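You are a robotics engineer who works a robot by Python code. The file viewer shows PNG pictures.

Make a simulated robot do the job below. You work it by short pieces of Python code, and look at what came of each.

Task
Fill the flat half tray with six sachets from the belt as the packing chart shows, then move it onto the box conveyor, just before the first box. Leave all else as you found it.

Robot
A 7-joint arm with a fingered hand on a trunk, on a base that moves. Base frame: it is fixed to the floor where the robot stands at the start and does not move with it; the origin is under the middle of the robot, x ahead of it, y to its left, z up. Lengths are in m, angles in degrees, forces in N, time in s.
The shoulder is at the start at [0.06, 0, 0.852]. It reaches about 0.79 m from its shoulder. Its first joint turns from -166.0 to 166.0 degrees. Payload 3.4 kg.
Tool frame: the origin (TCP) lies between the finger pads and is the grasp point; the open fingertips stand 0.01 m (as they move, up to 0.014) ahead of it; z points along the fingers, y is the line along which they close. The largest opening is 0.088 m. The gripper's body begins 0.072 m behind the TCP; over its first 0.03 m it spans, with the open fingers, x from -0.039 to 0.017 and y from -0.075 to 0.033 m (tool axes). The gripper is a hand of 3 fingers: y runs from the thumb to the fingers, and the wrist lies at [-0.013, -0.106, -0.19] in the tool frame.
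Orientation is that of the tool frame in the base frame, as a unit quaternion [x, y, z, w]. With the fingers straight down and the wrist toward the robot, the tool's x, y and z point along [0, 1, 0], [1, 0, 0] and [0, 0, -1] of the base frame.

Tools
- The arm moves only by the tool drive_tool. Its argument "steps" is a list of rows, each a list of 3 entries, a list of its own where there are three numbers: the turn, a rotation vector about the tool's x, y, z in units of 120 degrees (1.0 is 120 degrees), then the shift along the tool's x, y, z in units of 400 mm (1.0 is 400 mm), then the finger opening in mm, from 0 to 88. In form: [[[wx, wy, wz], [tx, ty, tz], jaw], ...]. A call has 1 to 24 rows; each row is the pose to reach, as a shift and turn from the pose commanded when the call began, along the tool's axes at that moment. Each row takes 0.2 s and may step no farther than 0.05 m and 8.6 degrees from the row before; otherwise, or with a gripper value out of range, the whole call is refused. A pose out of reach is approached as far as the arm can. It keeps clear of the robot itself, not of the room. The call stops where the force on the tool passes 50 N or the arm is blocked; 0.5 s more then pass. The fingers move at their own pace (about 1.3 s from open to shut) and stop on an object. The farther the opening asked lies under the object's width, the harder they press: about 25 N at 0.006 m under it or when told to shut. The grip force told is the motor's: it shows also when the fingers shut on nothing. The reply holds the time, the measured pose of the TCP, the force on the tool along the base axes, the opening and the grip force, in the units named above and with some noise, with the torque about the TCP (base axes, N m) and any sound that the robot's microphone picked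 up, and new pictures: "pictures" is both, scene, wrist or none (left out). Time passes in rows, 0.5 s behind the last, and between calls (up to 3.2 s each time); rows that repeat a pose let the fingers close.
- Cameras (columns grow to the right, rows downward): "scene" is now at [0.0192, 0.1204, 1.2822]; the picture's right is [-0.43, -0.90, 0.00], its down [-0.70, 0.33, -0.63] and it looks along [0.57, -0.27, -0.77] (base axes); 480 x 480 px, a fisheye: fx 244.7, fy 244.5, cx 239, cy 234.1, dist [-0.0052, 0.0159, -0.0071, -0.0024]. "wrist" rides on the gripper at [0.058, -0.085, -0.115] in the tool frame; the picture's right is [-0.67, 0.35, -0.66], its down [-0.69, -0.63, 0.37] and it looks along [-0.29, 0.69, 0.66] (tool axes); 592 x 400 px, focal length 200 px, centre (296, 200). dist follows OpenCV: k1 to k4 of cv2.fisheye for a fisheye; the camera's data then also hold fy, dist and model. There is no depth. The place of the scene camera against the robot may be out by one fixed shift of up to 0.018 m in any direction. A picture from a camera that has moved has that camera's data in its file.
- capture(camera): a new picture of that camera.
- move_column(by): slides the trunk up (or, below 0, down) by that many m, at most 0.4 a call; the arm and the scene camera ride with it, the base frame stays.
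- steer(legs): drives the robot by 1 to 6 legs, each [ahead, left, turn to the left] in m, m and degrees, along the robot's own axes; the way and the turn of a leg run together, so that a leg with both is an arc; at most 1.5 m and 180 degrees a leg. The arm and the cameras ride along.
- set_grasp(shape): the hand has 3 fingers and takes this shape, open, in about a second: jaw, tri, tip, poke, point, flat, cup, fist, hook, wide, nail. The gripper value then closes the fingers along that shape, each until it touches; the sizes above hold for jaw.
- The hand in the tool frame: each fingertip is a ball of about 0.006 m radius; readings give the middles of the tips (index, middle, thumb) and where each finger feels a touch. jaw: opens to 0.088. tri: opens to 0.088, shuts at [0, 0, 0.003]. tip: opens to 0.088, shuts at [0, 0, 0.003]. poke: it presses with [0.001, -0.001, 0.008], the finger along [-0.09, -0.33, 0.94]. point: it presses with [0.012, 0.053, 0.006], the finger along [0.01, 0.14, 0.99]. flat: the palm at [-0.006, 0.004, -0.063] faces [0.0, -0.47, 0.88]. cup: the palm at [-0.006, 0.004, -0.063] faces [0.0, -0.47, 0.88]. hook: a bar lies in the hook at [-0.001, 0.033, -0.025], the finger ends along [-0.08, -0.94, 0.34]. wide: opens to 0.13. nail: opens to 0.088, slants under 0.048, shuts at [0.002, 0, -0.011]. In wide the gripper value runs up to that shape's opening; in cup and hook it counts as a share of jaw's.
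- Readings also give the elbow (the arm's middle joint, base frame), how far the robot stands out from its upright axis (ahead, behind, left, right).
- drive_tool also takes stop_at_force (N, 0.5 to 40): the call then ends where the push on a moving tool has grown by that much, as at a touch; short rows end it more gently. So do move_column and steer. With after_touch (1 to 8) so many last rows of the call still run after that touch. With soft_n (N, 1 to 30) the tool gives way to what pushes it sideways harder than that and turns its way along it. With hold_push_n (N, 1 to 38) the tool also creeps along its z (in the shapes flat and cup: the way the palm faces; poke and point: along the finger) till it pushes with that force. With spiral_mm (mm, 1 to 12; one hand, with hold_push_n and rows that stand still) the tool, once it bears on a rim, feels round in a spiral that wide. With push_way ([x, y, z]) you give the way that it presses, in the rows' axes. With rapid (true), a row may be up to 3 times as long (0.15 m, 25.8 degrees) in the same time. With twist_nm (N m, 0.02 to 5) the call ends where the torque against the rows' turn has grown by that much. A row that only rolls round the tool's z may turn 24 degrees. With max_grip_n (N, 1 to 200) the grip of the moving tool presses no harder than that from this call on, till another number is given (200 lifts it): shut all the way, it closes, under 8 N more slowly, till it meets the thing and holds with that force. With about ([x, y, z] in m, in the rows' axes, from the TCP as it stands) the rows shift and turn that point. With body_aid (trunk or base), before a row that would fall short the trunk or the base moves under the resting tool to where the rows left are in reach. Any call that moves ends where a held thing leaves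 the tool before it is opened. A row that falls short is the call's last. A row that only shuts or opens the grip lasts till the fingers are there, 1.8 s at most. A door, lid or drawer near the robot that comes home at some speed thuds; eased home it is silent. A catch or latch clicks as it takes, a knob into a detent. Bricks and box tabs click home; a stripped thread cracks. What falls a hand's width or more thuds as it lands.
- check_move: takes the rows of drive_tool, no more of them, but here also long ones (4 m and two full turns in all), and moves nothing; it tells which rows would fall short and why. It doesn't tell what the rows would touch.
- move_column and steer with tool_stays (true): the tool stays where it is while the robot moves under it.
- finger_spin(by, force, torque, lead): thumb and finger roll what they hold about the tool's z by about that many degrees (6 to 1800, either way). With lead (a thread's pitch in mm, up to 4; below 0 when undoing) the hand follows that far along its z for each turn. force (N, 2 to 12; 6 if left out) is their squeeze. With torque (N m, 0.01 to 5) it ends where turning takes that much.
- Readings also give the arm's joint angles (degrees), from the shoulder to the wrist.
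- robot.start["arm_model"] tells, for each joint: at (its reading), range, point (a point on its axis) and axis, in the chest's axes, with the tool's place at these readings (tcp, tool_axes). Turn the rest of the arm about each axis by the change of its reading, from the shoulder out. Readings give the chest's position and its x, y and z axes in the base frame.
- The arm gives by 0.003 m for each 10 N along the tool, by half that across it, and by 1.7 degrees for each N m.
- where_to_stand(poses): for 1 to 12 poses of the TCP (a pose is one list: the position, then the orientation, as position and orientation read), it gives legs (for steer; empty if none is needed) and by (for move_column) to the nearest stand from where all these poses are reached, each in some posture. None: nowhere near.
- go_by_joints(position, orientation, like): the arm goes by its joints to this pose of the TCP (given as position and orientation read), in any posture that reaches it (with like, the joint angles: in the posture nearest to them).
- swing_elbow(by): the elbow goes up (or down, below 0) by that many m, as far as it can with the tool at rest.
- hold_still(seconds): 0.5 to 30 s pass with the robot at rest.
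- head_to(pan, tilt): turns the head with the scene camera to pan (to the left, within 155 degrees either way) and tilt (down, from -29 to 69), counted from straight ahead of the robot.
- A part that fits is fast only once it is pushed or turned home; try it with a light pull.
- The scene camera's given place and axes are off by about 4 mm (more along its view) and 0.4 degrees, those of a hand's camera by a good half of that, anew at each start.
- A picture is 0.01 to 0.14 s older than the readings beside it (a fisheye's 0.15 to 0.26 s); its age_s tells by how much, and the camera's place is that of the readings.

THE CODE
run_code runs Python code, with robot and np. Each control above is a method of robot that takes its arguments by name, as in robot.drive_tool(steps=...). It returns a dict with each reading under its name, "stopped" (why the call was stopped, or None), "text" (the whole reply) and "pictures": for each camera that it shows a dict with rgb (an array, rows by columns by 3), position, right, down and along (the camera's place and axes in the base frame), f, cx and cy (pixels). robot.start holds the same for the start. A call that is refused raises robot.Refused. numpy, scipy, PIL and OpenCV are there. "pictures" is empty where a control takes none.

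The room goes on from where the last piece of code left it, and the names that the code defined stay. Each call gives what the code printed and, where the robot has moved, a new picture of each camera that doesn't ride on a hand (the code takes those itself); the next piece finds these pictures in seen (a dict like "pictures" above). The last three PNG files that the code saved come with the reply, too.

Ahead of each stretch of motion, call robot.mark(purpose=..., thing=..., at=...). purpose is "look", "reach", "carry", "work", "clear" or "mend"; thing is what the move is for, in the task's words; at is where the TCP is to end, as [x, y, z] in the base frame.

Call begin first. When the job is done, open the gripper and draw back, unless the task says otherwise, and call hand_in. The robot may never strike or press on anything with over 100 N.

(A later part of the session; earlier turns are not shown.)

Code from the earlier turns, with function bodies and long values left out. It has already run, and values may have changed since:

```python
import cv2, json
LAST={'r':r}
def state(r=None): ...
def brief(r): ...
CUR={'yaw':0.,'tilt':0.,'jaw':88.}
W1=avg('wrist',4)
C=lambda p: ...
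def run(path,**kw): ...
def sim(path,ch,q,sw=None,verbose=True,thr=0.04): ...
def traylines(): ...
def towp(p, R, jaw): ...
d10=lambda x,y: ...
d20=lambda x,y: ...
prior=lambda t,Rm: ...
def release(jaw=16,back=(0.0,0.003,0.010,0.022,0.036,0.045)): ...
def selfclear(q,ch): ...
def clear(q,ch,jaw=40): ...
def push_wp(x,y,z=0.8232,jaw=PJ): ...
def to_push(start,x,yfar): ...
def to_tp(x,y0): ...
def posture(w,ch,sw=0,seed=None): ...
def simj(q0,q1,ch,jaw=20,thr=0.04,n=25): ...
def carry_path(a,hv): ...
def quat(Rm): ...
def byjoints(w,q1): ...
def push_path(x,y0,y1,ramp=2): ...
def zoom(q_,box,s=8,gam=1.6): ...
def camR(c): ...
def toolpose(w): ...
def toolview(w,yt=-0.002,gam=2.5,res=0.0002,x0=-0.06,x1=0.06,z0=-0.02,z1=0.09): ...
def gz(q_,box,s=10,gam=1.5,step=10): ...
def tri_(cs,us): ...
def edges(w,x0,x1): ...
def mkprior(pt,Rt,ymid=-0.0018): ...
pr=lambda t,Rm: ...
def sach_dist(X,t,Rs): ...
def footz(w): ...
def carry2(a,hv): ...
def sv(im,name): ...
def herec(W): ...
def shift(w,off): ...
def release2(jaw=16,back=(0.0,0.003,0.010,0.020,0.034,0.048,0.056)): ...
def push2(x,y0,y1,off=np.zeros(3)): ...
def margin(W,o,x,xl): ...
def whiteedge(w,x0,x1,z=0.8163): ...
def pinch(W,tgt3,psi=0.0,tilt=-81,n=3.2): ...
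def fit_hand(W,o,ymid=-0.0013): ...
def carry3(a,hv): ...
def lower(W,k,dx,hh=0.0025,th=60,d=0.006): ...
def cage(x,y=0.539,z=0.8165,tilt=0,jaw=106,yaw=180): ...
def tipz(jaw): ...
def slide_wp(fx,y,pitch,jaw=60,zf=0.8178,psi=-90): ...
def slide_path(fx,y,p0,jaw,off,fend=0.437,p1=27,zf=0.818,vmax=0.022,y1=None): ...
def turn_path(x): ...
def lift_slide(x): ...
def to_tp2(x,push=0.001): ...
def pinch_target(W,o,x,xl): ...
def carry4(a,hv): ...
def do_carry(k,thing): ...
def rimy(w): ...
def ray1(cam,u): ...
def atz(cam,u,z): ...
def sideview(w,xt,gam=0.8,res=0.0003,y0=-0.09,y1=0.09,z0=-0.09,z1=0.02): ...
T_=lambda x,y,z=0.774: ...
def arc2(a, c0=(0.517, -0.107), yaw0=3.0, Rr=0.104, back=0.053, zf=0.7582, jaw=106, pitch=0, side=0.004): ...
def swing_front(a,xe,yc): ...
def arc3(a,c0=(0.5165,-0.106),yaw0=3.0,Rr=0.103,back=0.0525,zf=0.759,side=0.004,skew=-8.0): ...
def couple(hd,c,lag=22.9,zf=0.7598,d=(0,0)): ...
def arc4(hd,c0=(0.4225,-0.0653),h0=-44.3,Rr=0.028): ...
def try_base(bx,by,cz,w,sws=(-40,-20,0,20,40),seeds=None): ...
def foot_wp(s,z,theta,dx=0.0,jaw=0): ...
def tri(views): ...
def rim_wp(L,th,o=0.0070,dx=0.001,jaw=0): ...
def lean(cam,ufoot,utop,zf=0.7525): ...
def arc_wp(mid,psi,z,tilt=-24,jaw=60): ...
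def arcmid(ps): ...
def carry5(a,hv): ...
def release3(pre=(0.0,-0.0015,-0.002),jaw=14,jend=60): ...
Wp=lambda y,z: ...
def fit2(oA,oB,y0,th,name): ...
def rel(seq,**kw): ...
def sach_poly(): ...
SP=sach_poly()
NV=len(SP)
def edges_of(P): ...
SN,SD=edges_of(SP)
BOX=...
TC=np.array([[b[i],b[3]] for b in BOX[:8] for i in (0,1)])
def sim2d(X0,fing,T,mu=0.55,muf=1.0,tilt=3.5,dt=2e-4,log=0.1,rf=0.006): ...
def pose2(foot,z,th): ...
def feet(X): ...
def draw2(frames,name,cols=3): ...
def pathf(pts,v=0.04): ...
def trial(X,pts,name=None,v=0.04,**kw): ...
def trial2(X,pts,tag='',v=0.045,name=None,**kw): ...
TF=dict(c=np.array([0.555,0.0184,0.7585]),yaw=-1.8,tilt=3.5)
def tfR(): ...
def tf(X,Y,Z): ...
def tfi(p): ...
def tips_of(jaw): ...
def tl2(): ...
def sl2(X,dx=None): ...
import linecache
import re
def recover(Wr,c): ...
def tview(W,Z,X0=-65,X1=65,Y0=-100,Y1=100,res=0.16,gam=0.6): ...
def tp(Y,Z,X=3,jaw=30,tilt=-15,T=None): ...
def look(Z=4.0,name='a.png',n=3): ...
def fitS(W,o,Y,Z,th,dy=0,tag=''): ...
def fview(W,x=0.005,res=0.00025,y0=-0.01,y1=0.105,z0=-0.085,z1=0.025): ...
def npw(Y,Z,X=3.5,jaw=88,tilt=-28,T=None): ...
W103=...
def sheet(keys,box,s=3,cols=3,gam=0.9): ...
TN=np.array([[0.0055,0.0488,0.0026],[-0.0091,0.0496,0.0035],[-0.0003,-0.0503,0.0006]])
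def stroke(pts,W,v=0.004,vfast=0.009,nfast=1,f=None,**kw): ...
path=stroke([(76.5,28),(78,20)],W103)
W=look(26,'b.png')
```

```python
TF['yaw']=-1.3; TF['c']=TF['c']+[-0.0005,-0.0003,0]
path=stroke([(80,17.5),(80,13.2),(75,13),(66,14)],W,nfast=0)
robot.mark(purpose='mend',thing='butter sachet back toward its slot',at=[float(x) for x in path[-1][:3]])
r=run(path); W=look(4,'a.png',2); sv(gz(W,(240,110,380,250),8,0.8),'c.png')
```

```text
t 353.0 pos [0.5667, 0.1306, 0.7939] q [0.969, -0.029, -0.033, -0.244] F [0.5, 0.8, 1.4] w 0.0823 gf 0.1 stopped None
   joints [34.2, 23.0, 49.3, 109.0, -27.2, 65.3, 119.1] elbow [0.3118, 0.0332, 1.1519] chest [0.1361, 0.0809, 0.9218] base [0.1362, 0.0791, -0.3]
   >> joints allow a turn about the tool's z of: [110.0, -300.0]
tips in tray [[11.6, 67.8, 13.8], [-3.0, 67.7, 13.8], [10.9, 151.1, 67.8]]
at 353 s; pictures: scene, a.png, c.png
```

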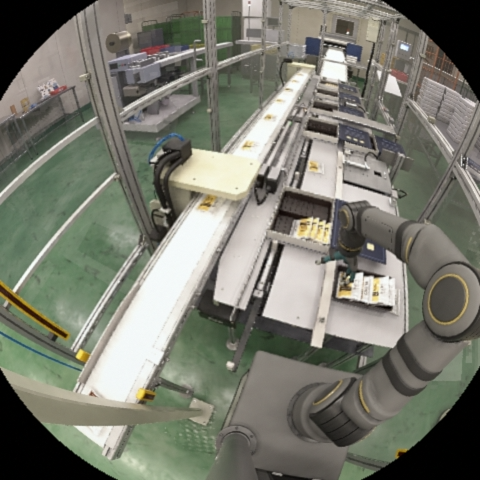

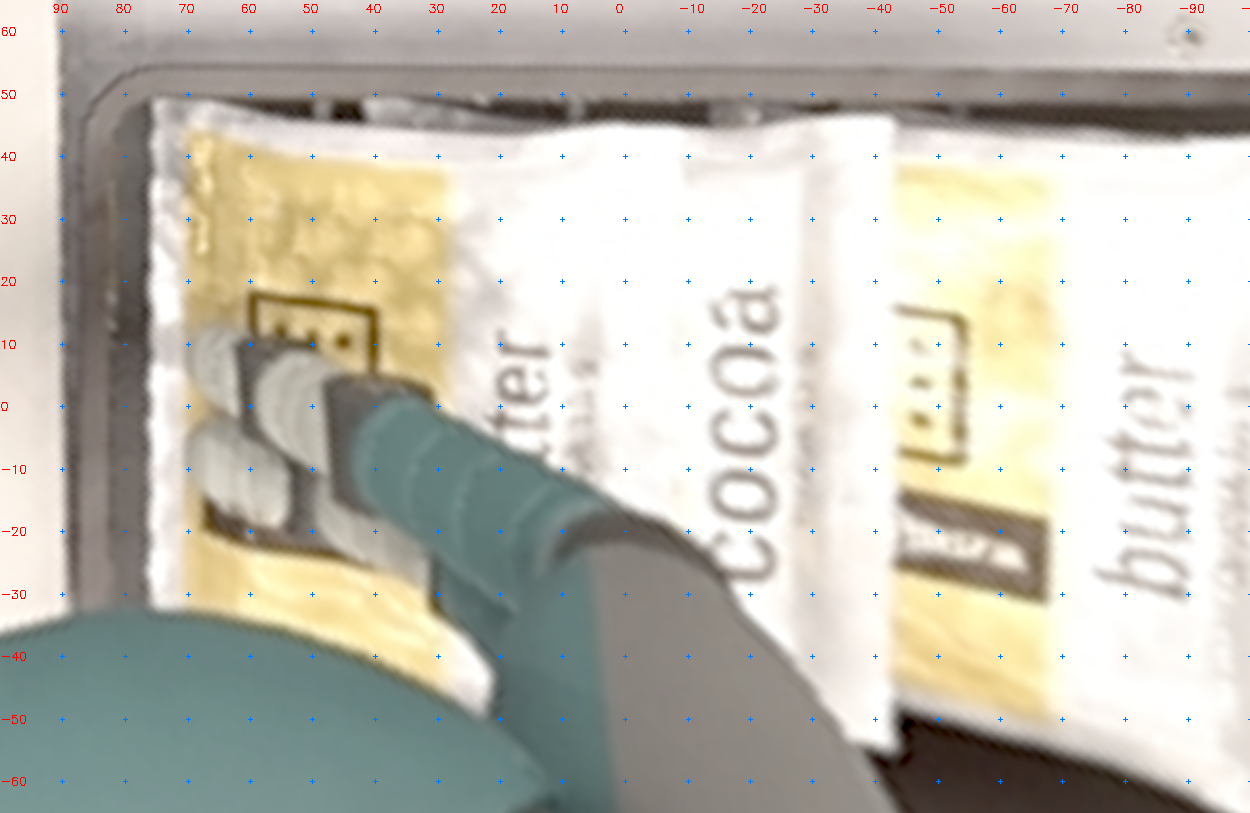

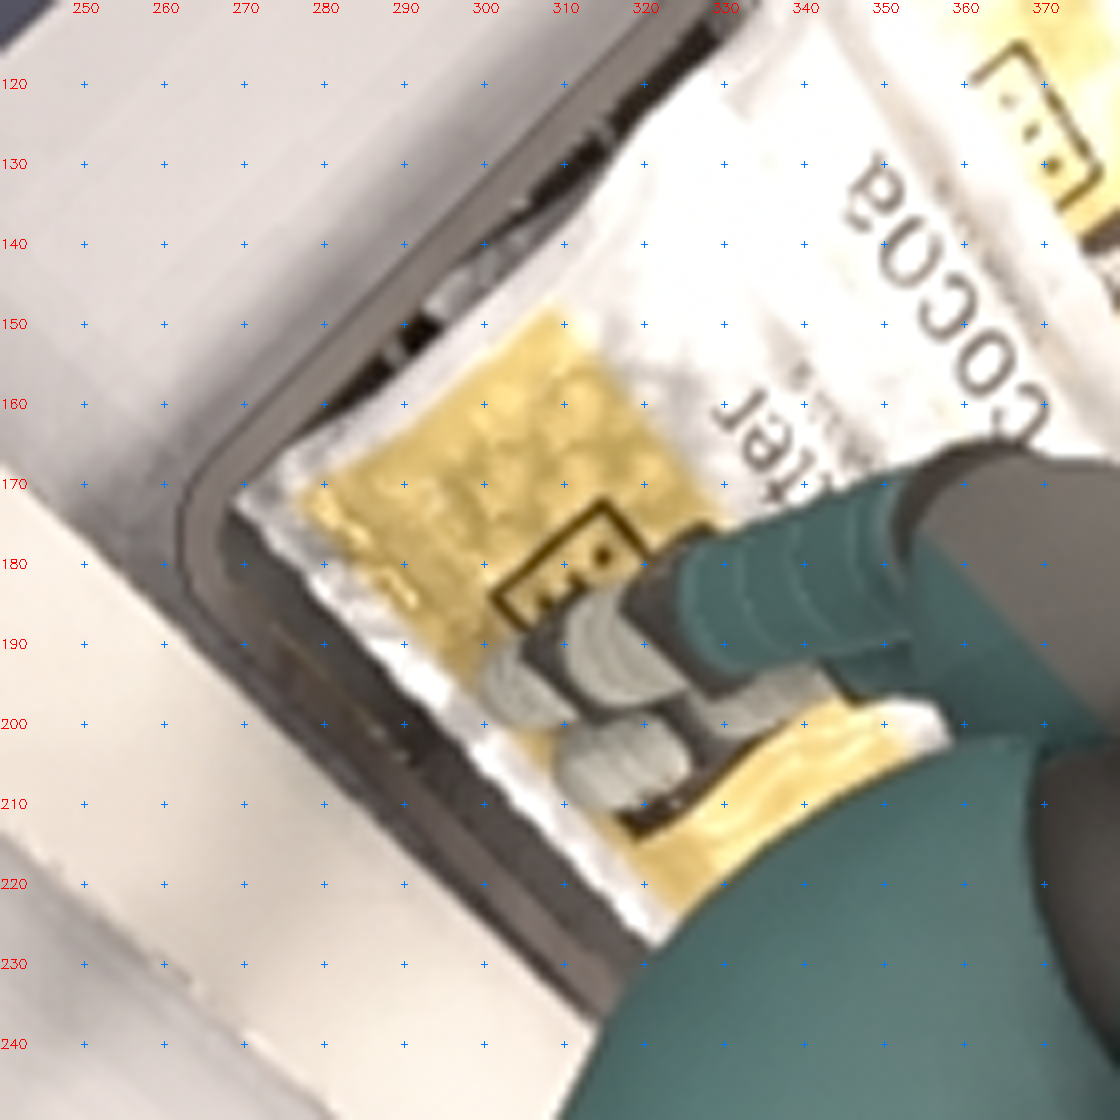

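```python
r=robot.hold_still(seconds=1.0); LAST['r']=r; brief(r)
W=look(4,'a.png',2); W104=W; sv(gz(W,(255,40,425,240),6,1.6),'c.png'); sv(tview(W,26),'b.png')
```

```text
t 357.6 pos [0.5667, 0.1306, 0.794] q [0.969, -0.029, -0.033, -0.244] F [-0.3, -0.1, -0.2] w 0.0823 gf 0.0 stopped None
   joints [34.2, 23.0, 49.3, 109.0, -27.2, 65.4, 119.1] elbow [0.3118, 0.0332, 1.1519] chest [0.1361, 0.0809, 0.9218] base [0.1362, 0.0791, -0.3]
   >> mean force: [0.12, -0.13, 0.15]
tips in tray [[11.7, 67.9, 13.9], [-3.0, 67.9, 13.8], [10.9, 151.3, 67.9]]
at 358 s; pictures: scene, a.png, c.png, b.png
```

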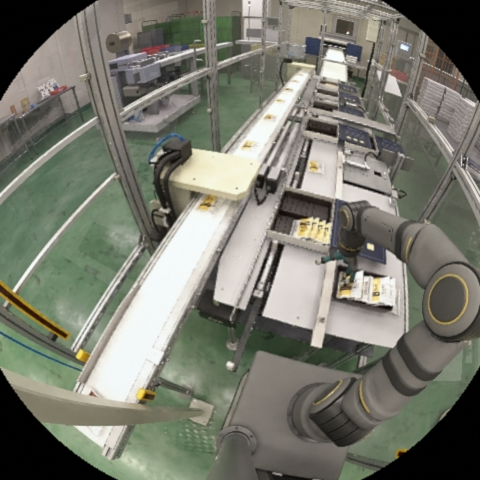

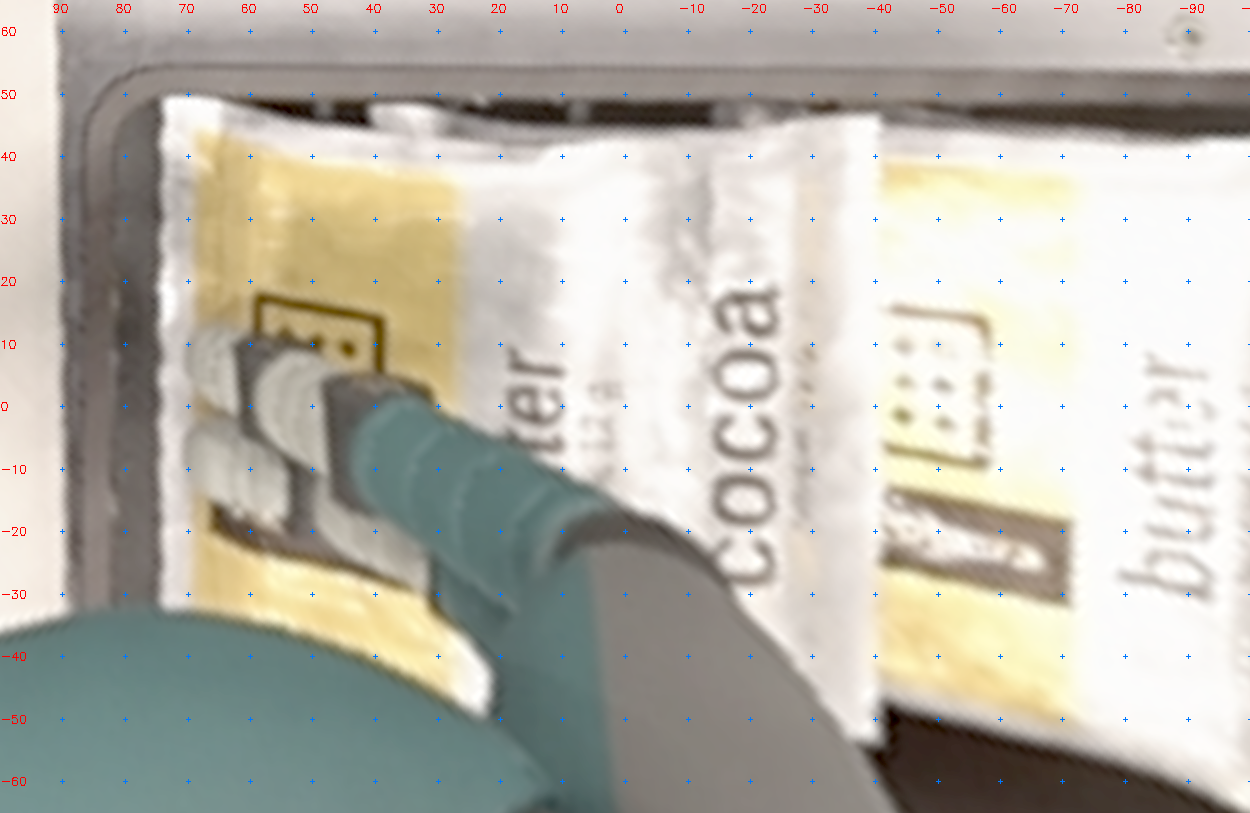

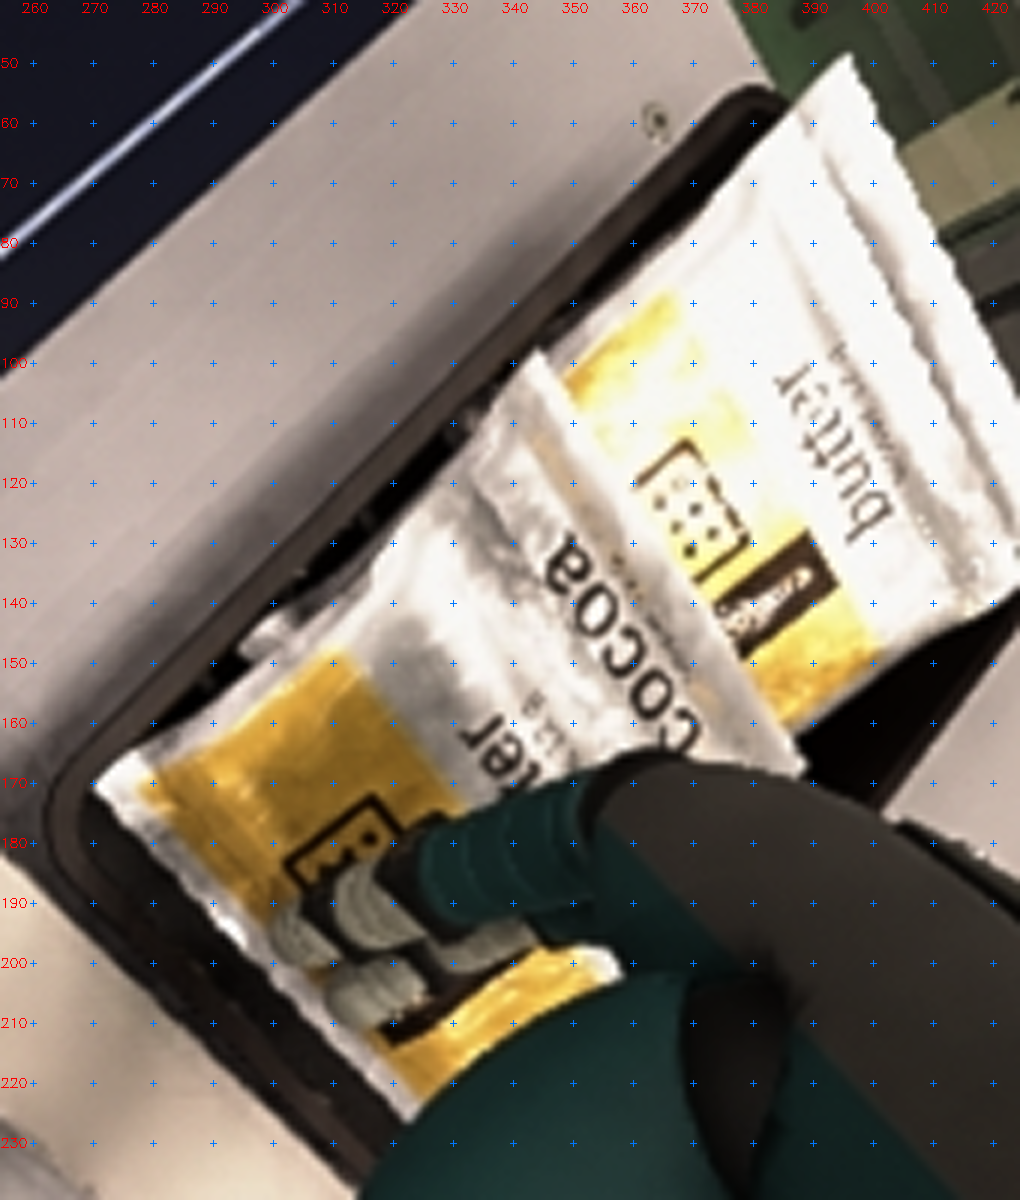

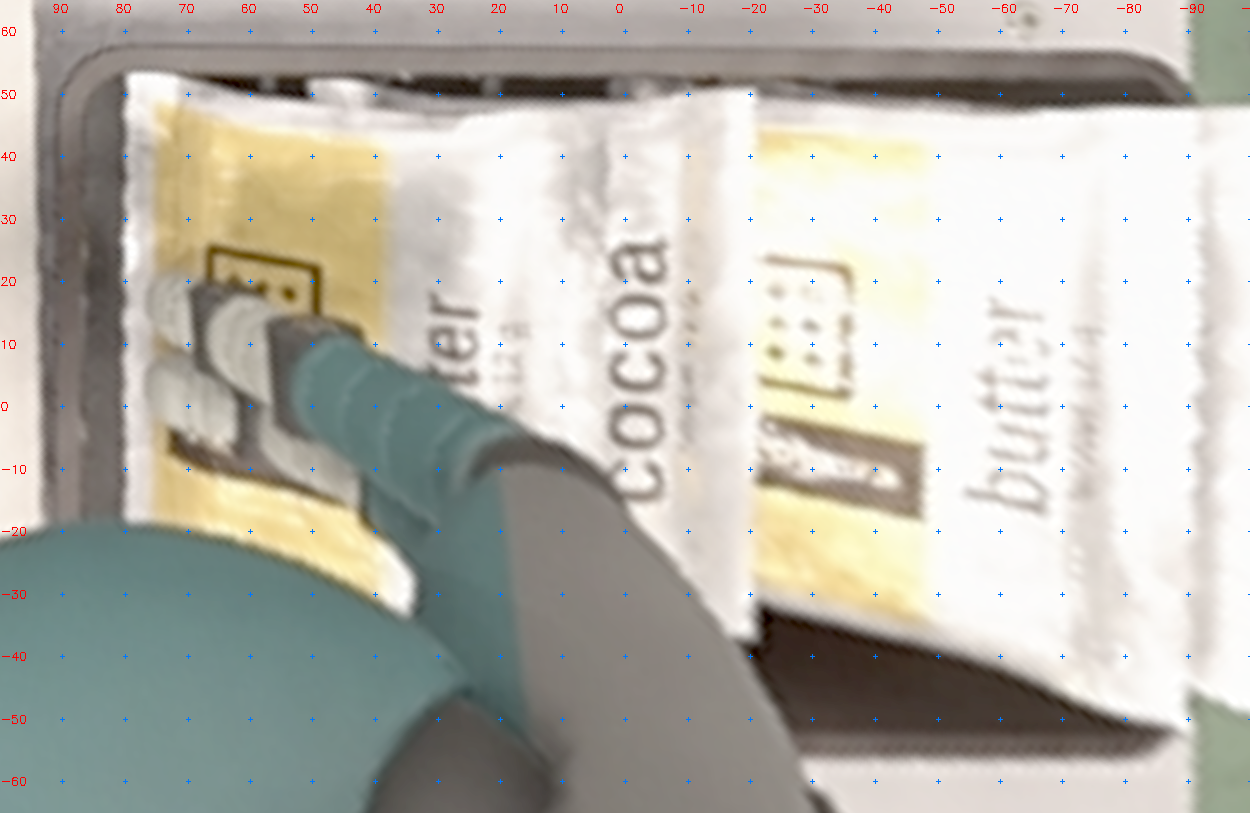

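```python
TF['c']=TF['c']+[0,-0.0022,0]
path=stroke([(64,14),(56,15.3)],W,nfast=0)
robot.mark(purpose='mend',thing='butter sachet back toward its slot',at=[float(x) for x in path[-1][:3]])
r=run(path); W=look(4,'a.png',2); W105=W; sv(gz(W,(245,40,425,250),6,1.4),'c.png')
```

```text
t 359.5 pos [0.5667, 0.1161, 0.7966] q [0.969, -0.029, -0.033, -0.244] F [0.2, 0.2, 0.4] w 0.0823 gf 0.1 stopped None
   joints [38.0, 22.8, 51.1, 109.4, -27.8, 65.5, 117.4] elbow [0.3061, 0.0244, 1.1523] chest [0.1361, 0.0809, 0.9215] base [0.1362, 0.0791, -0.3]
   >> joints allow a turn about the tool's z of: [110.0, -50.0]
tips in tray [[11.9, 54.7, 15.8], [-2.7, 54.7, 15.8], [11.3, 138.1, 69.8]]
at 360 s; pictures: scene, a.png, c.png
```

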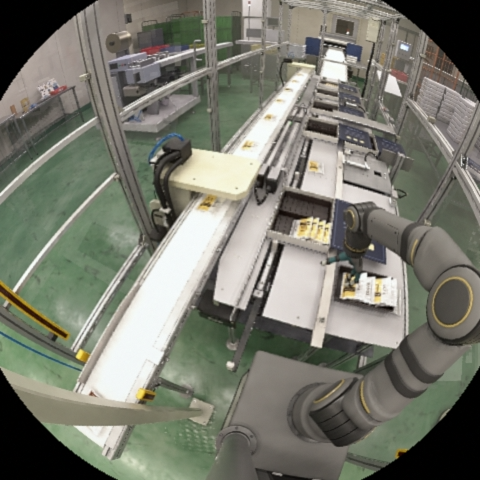

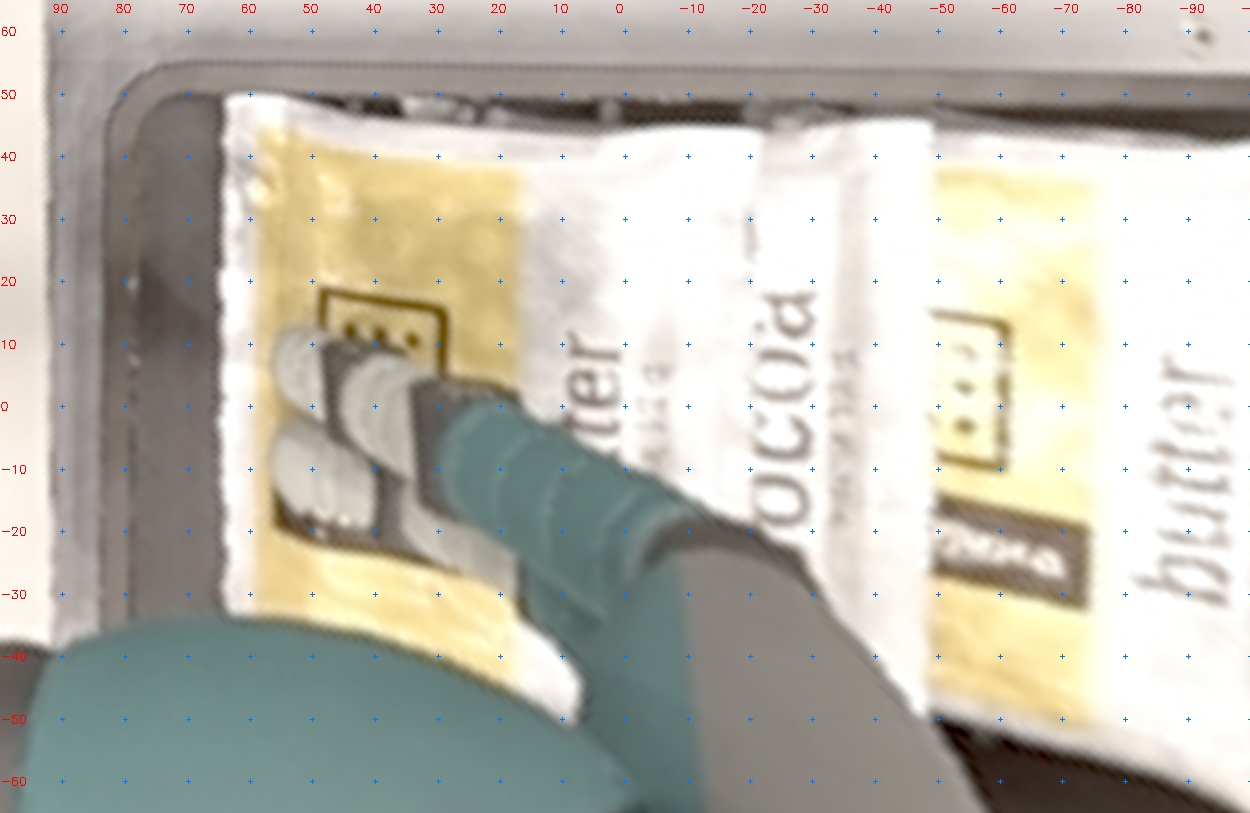

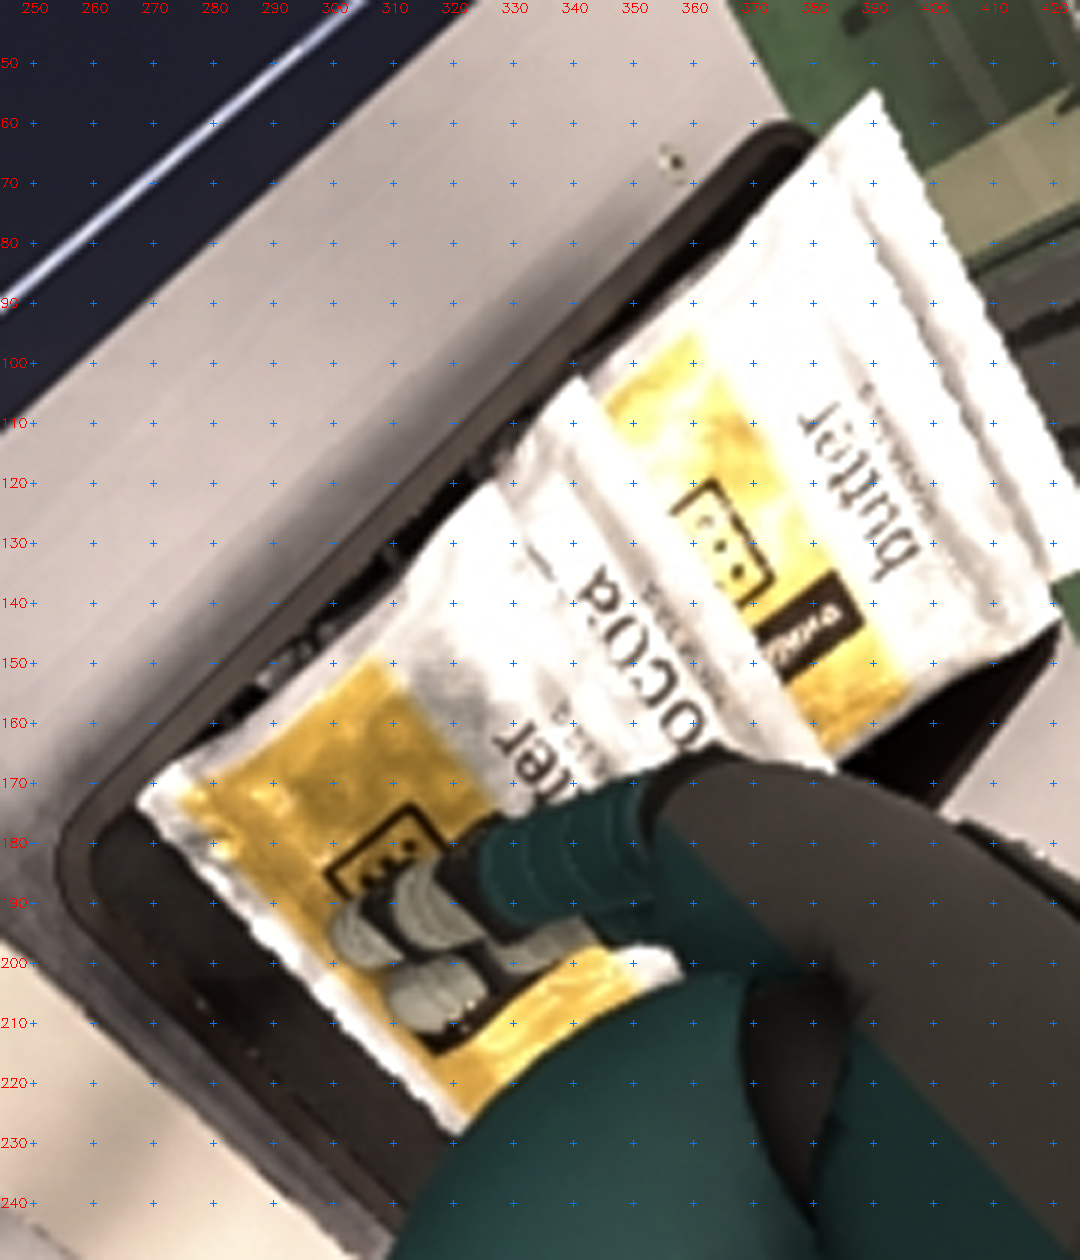

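```python
TF['c']=TF['c']+[0.0003,-0.0078,0]
sv(tview(W105,26,Y0=-100,Y1=110),'a.png'); sv(tview(W105,2,Y0=-100,Y1=110),'b.png'); sv(np.hstack([fview(W105),fview(W105,-0.009),fview(W1)]),'c.png')
print(tfi(C(W105)['position']).round(1))
```

```text
[ 80.8 115.9 185.7]
at 360 s; pictures: a.png, b.png, c.png
```

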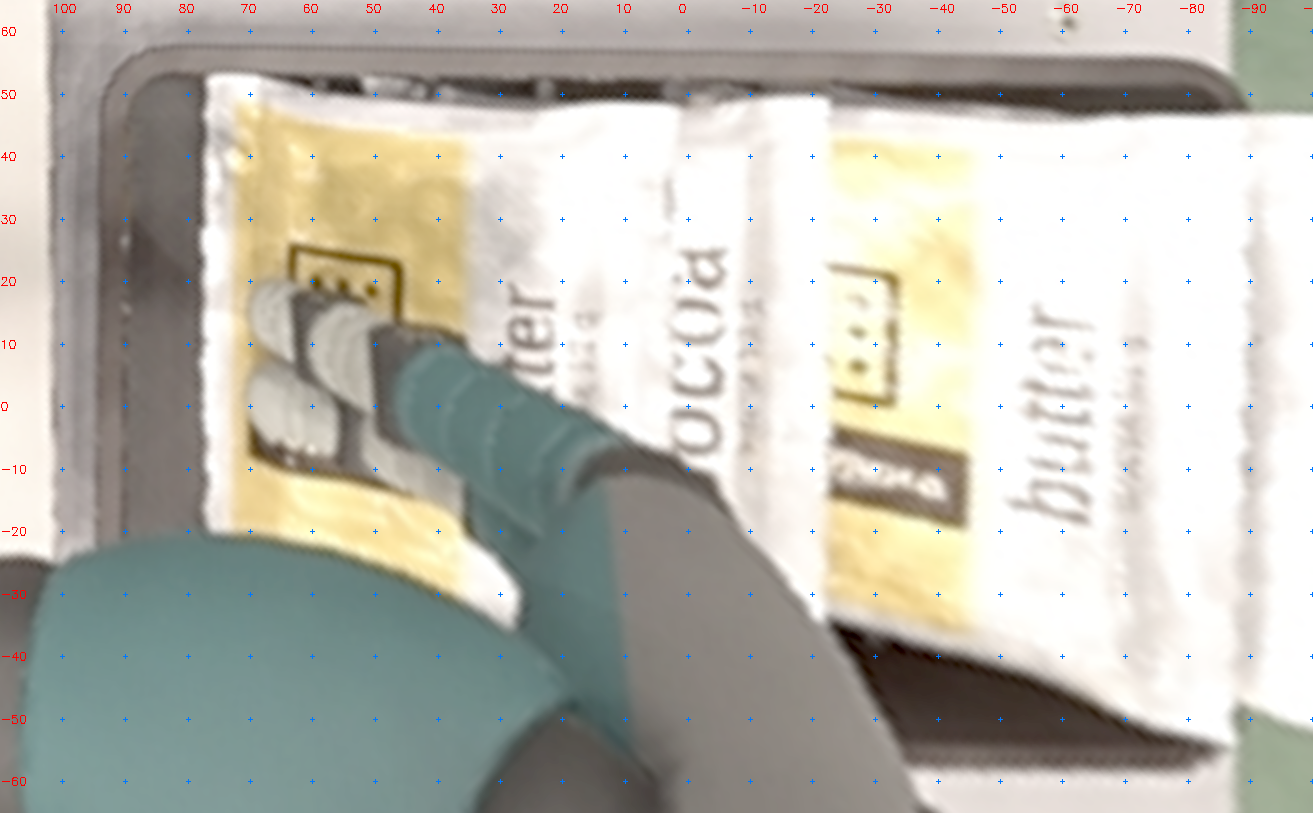

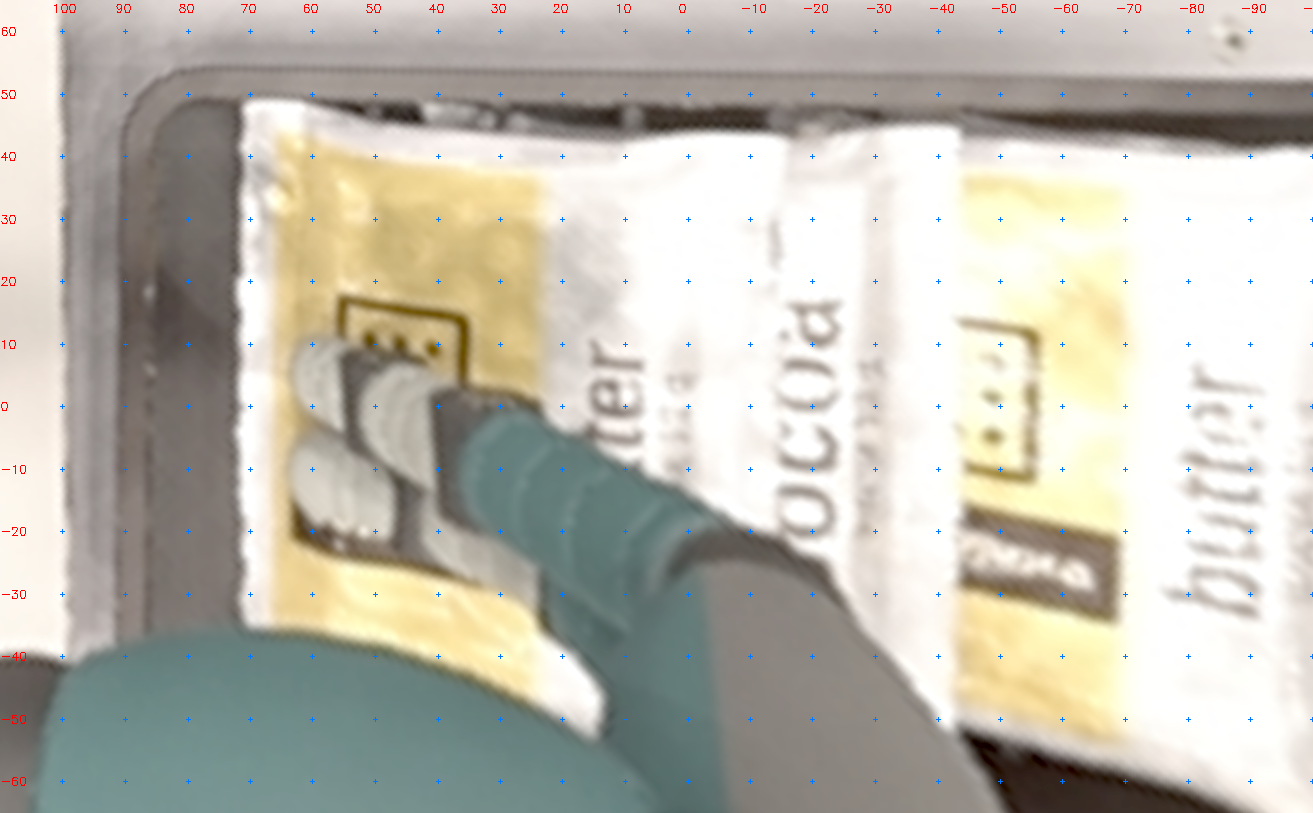

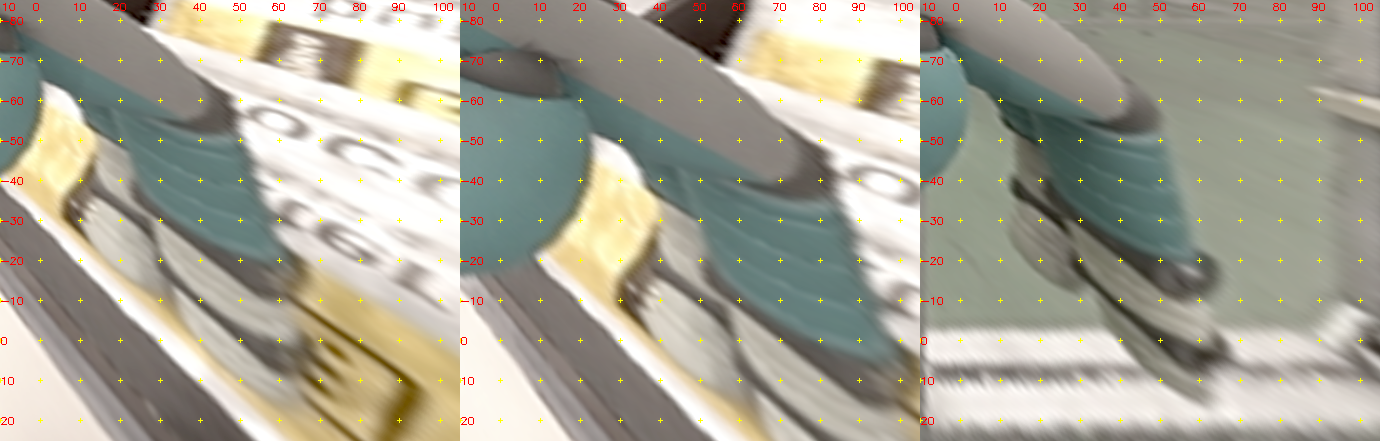

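```python
T88=TN.copy()
def Tj(jaw):
    T=T88.copy(); d=(jaw-88)/2000; dz=tipz(jaw)-tipz(88); T[:2,1]+=d; T[2,1]-=d; T[:,2]+=dz; return T
def npw2(Y,Z,tilt=-16,jaw=100,X=4.0): return npw(Y,Z,X,jaw,tilt,Tj(jaw))
path=stroke([(66,18,-26.5,88),(72,19.5,-22,100),(78,17,-17,100),(80,12.5,-16,100)],W105,nfast=0,v=0.0045,f=npw2)
print(len(path),np.round(path[:,5])); path[:,5]=np.where(path[:,5]>88.5,np.maximum(path[:,5],94),88)
sim(path,*state()[2:])
robot.mark(purpose='mend',thing='foot of the butter sachet',at=[float(x) for x in path[-1][:3]])
r=run(path); print(r['fingertips']); W=look(2,'a.png',2); W106=W; sv(gz(W,(245,40,425,250),6,1.0),'c.png')
```

```text
10 [ 88.  91.  94.  97. 100. 100. 100. 100. 100. 100.]
 rows 10 bad 0 qend [ 23.  28.  47. 106. -39.  73. 134.] qmin [ 23.  23.  47. 106. -39.  66. 117.] qmax [ 38.  28.  51. 109. -28.  73. 134.] maxstep [2. 1. 1. 0. 2. 1. 2.] elbow [0.34 0.05 1.14]
  near: {'table': (0.006, 'tip'), 'rail': (0.016, 'tip'), 'tray': (-0.006, 'tip')}
t 362.6 pos [0.567, 0.1454, 0.7807] q [0.99, -0.033, -0.033, -0.137] F [0.3, 0.2, -0.3] w 0.1027 gf 0.0 stopped None
   joints [21.6, 28.1, 46.2, 106.2, -38.9, 73.3, 133.8] elbow [0.339, 0.05, 1.1433] chest [0.1362, 0.081, 0.9215] base [0.1362, 0.0791, -0.3]
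   >> joints allow a turn about the tool's z of: [110.0, -310.0]
[[0.0044, 0.0551, -0.0021], [-0.0092, 0.0559, -0.0001], [0.0001, -0.0557, -0.0025]]
tips in tray [[8.7, 80.2, 14.3], [-5.1, 80.5, 13.1], [9.9, 184.7, 51.4]]
at 363 s; pictures: scene, a.png, c.png
```

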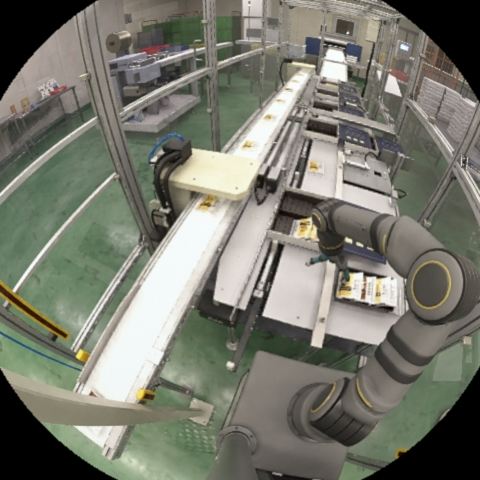

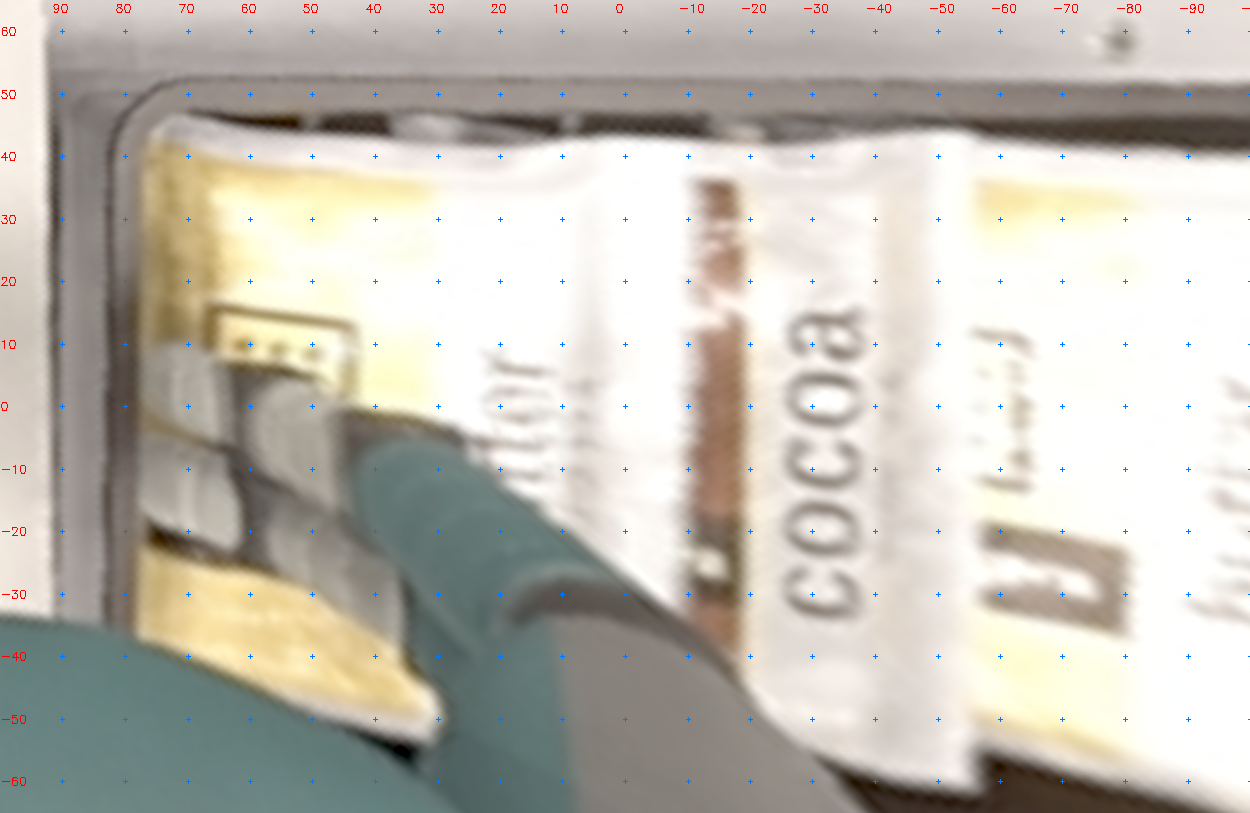

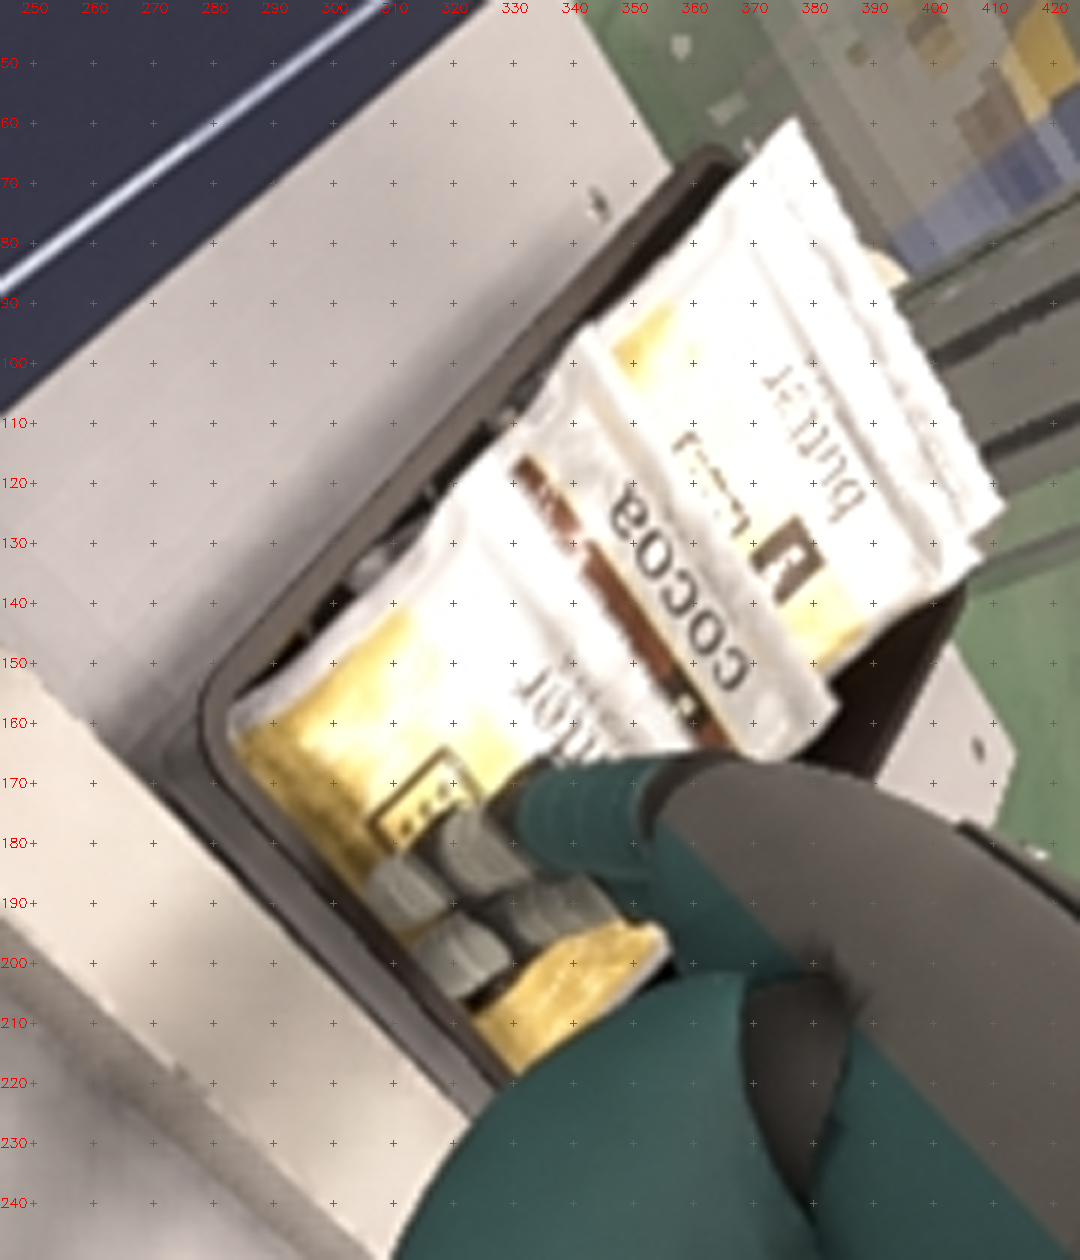

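```python
SP_LENS=SP.copy()
def setshape(P):
    global SP,SN,SD,NV
    SP=np.array(P,float); NV=len(SP); E=np.roll(SP,-1,0)-SP; SN=np.c_[E[:,1],-E[:,0]]; SN/=np.linalg.norm(SN,axis=1)[:,None]; SD=(SN*SP).sum(1)
SP_TAP=np.array([(36,.7),(23,5.6),(0,5.8),(-23,5.6),(-36,.7),(-36,-.7),(-23,-5.6),(0,-5.8),(23,-5.6),(36,-.7)])*1e-3
def sim3(X0,fing,T,mu=0.28,muf=1.2,mut=0.35,tilt=3.5,dt=4e-4,log=0.1,rf=0.006,k=700.):
    X=np.array(X0,float); n=len(X); V=np.zeros_like(X); m=0.012; I=m*0.072**2/14; c=2.0
    g=9.81*np.array([np.sin(np.radians(tilt)),-np.cos(np.radians(tilt))]); out=[]; ty=0.; Ff=np.zeros(2)
    s1=np.zeros((n,NV,len(BOX))); s2=np.zeros((n,len(TC))); s3=np.zeros((n,NV,n)); s4=np.zeros(n)
    def law(d,vn,vt,s,mu_):
        act=d>0; fn=np.where(act,np.maximum(k*d-c*vn,0),0); s=np.where(act,s+vt*dt,0)
        s=np.clip(s,-mu_*fn/k,mu_*fn/k); ft=np.clip(-k*s-c*vt*act,-mu_*fn,mu_*fn); return fn,ft,s
    cr=lambda a,b:a[...,0]*b[...,1]-a[...,1]*b[...,0]; pe=lambda a:np.stack([-a[...,1],a[...,0]],-1)
    BN=np.array([[-1,0],[1,0],[0,1.]]); fp0=np.array(fing(0)); Facc=np.zeros(2); nl=int(log/dt); eye=np.eye(n,dtype=bool)[:,None,:]
    for it in range(int(T/dt)):
        ca,sa=np.cos(X[:,2]),np.sin(X[:,2]); Rm=np.stack([np.c_[ca,-sa],np.c_[sa,ca]],1)
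        rv=SP@Rm.transpose(0,2,1); P=rv+X[:,None,:2]; PV=V[:,None,:2]+V[:,None,2:]*pe(rv); Nw=SN@Rm.transpose(0,2,1)
        F=np.tile(m*g,(n,1)); Tq=np.zeros(n)
        D=np.stack([P[:,:,None,0]-BOX[:,0],BOX[:,1]-P[:,:,None,0],BOX[:,3]-P[:,:,None,1]],-1); j=D.argmin(-1); d=D.min(-1); nn=BN[j]; tt=pe(nn)
        fn,ft,s1=law(d,(PV[:,:,None]*nn).sum(-1),(PV[:,:,None]*tt).sum(-1),s1,mu); f=(fn[...,None]*nn+ft[...,None]*tt).sum(2); F+=f.sum(1); Tq+=cr(rv,f).sum(1)
        r2=TC[None]-X[:,None,:2]; D=SD-r2@Nw.transpose(0,2,1); j=D.argmin(-1); d=D.min(-1); nn=-np.take_along_axis(Nw,j[...,None],1); tt=pe(nn); v=V[:,None,:2]+V[:,None,2:]*pe(r2)
        fn,ft,s2=law(d,(v*nn).sum(-1),(v*tt).sum(-1),s2,mu); f=fn[...,None]*nn+ft[...,None]*tt; F+=f.sum(1); Tq+=cr(r2,f).sum(1)
        r3=P[:,:,None,:]-X[None,None,:,:2]; D=SD-np.einsum('avbi,bei->avbe',r3,Nw); j=D.argmin(-1); d=np.where(eye,-1,D.min(-1)); nn=Nw[np.arange(n)[None,None],j]; tt=pe(nn)
        v=PV[:,:,None]-(V[None,None,:,:2]+V[None,None,:,2:]*pe(r3)); fn,ft,s3=law(d,(v*nn).sum(-1),(v*tt).sum(-1),s3,mu); f=fn[...,None]*nn+ft[...,None]*tt
        F+=f.sum((1,2))-f.sum((0,1)); Tq+=cr(rv,f.sum(2)).sum(1)-cr(r3,f).sum((0,1))
        fp=np.array(fing(it*dt))-[ty,0]; fv=(fp-fp0)/dt; fp0=fp
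        E=np.roll(P,-1,1)-P; t_=np.clip(((fp-P)*E).sum(-1)/(E*E).sum(-1),0,1); Q=P+t_[...,None]*E; dd=np.linalg.norm(Q-fp,axis=-1); j=dd.argmin(1); Qc=Q[np.arange(n),j]; dm=dd.min(1)
        nn=(Qc-fp)/dm[:,None]; tt=pe(nn); r4=Qc-X[:,:2]; v=V[:,:2]+V[:,2:]*pe(r4)-fv
        fn,ft,s4=law(rf-dm,(v*nn).sum(-1),(v*tt).sum(-1),s4,muf); f=fn[:,None]*nn+ft[:,None]*tt; F+=f; Tq+=cr(r4,f); Facc+=f.sum(0)
        Ff+=(f.sum(0)-Ff)*dt/0.01; ex=abs(Ff[0])-mut*(0.68-Ff[1])
        if ex>0: ty+=np.sign(Ff[0])*ex/2.0*dt
        V[:,:2]+=F/m*dt; V[:,2]+=Tq/I*dt; X+=V*dt
        if (it+1)%nl==0: out.append((it*dt,X.copy(),fp.copy(),Facc/nl)); Facc=np.zeros(2)
    return out,ty
def trial3(X,pts,tag='',v=0.04,name=None,wait=0.3,**kw):
    f,T=pathf(pts,v); o,ty=sim3(X,f,T+wait,**kw)
    print(tag,'tray %.1f'%(ty*1e3),'Fmax',np.round([max(abs(x[3][0]) for x in o),max(abs(x[3][1]) for x in o)],2),'#4',[round(float(feet(x[1])[2][0])) for x in o][::2],'end',[tuple(float(a) for a in f_) for f_ in feet(o[-1][1])])
    if name: draw2(o[::max(1,len(o)//11)][:11]+[o[-1]],name)
    return o[-1][1]
X0_=np.array([pose2(-32.4,0.8,30),pose2(-12,0.8,32),pose2(37.5,6,15),pose2(85,1.2,19)])
ST={}
for nm,P_ in (('lens',SP_LENS),('tap',SP_TAP)):
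    setshape(P_)
    for mu in (0.22,0.3,0.38):
        ST[nm,mu]=trial3(X0_,[(0,80),(0,81)],'%s %.2f'%(nm,mu),wait=0.7,mu=mu)
```

```text
lens 0.22 tray 0.0 Fmax [0. 0.] #4 [38, 38, 38, 38] end [(-32.4, 0.6, 29.0), (-12.0, 0.5, 30.0), (37.7, 6.4, 11.0), (86.4, 1.4, 15.0)]
lens 0.30 tray 0.0 Fmax [0. 0.] #4 [38, 38, 38, 38] end [(-32.4, 0.6, 29.0), (-12.0, 0.5, 30.0), (37.7, 6.4, 11.0), (85.8, 1.4, 15.0)]
lens 0.38 tray 0.0 Fmax [0. 0.] #4 [38, 38, 38, 38] end [(-32.4, 0.6, 29.0), (-12.0, 0.5, 30.0), (37.7, 6.4, 11.0), (85.6, 1.3, 16.0)]
tap 0.22 tray 0.0 Fmax [0. 0.] #4 [38, 38, 38, 38] end [(-32.4, 0.9, 29.0), (-12.0, 0.6, 32.0), (37.6, 6.3, 12.0), (86.4, 1.6, 17.0)]
tap 0.30 tray 0.0 Fmax [0. 0.] #4 [38, 38, 38, 38] end [(-32.4, 0.9, 29.0), (-12.0, 0.6, 32.0), (37.6, 6.3, 12.0), (86.3, 1.6, 17.0)]
tap 0.38 tray 0.0 Fmax [0. 0.] #4 [38, 38, 38, 38] end [(-32.3, 0.9, 29.0), (-12.1, 0.6, 32.0), (37.6, 6.3, 12.0), (85.2, 1.4, 17.0)]
at 363 s; pictures: none, as the robot has not moved
```

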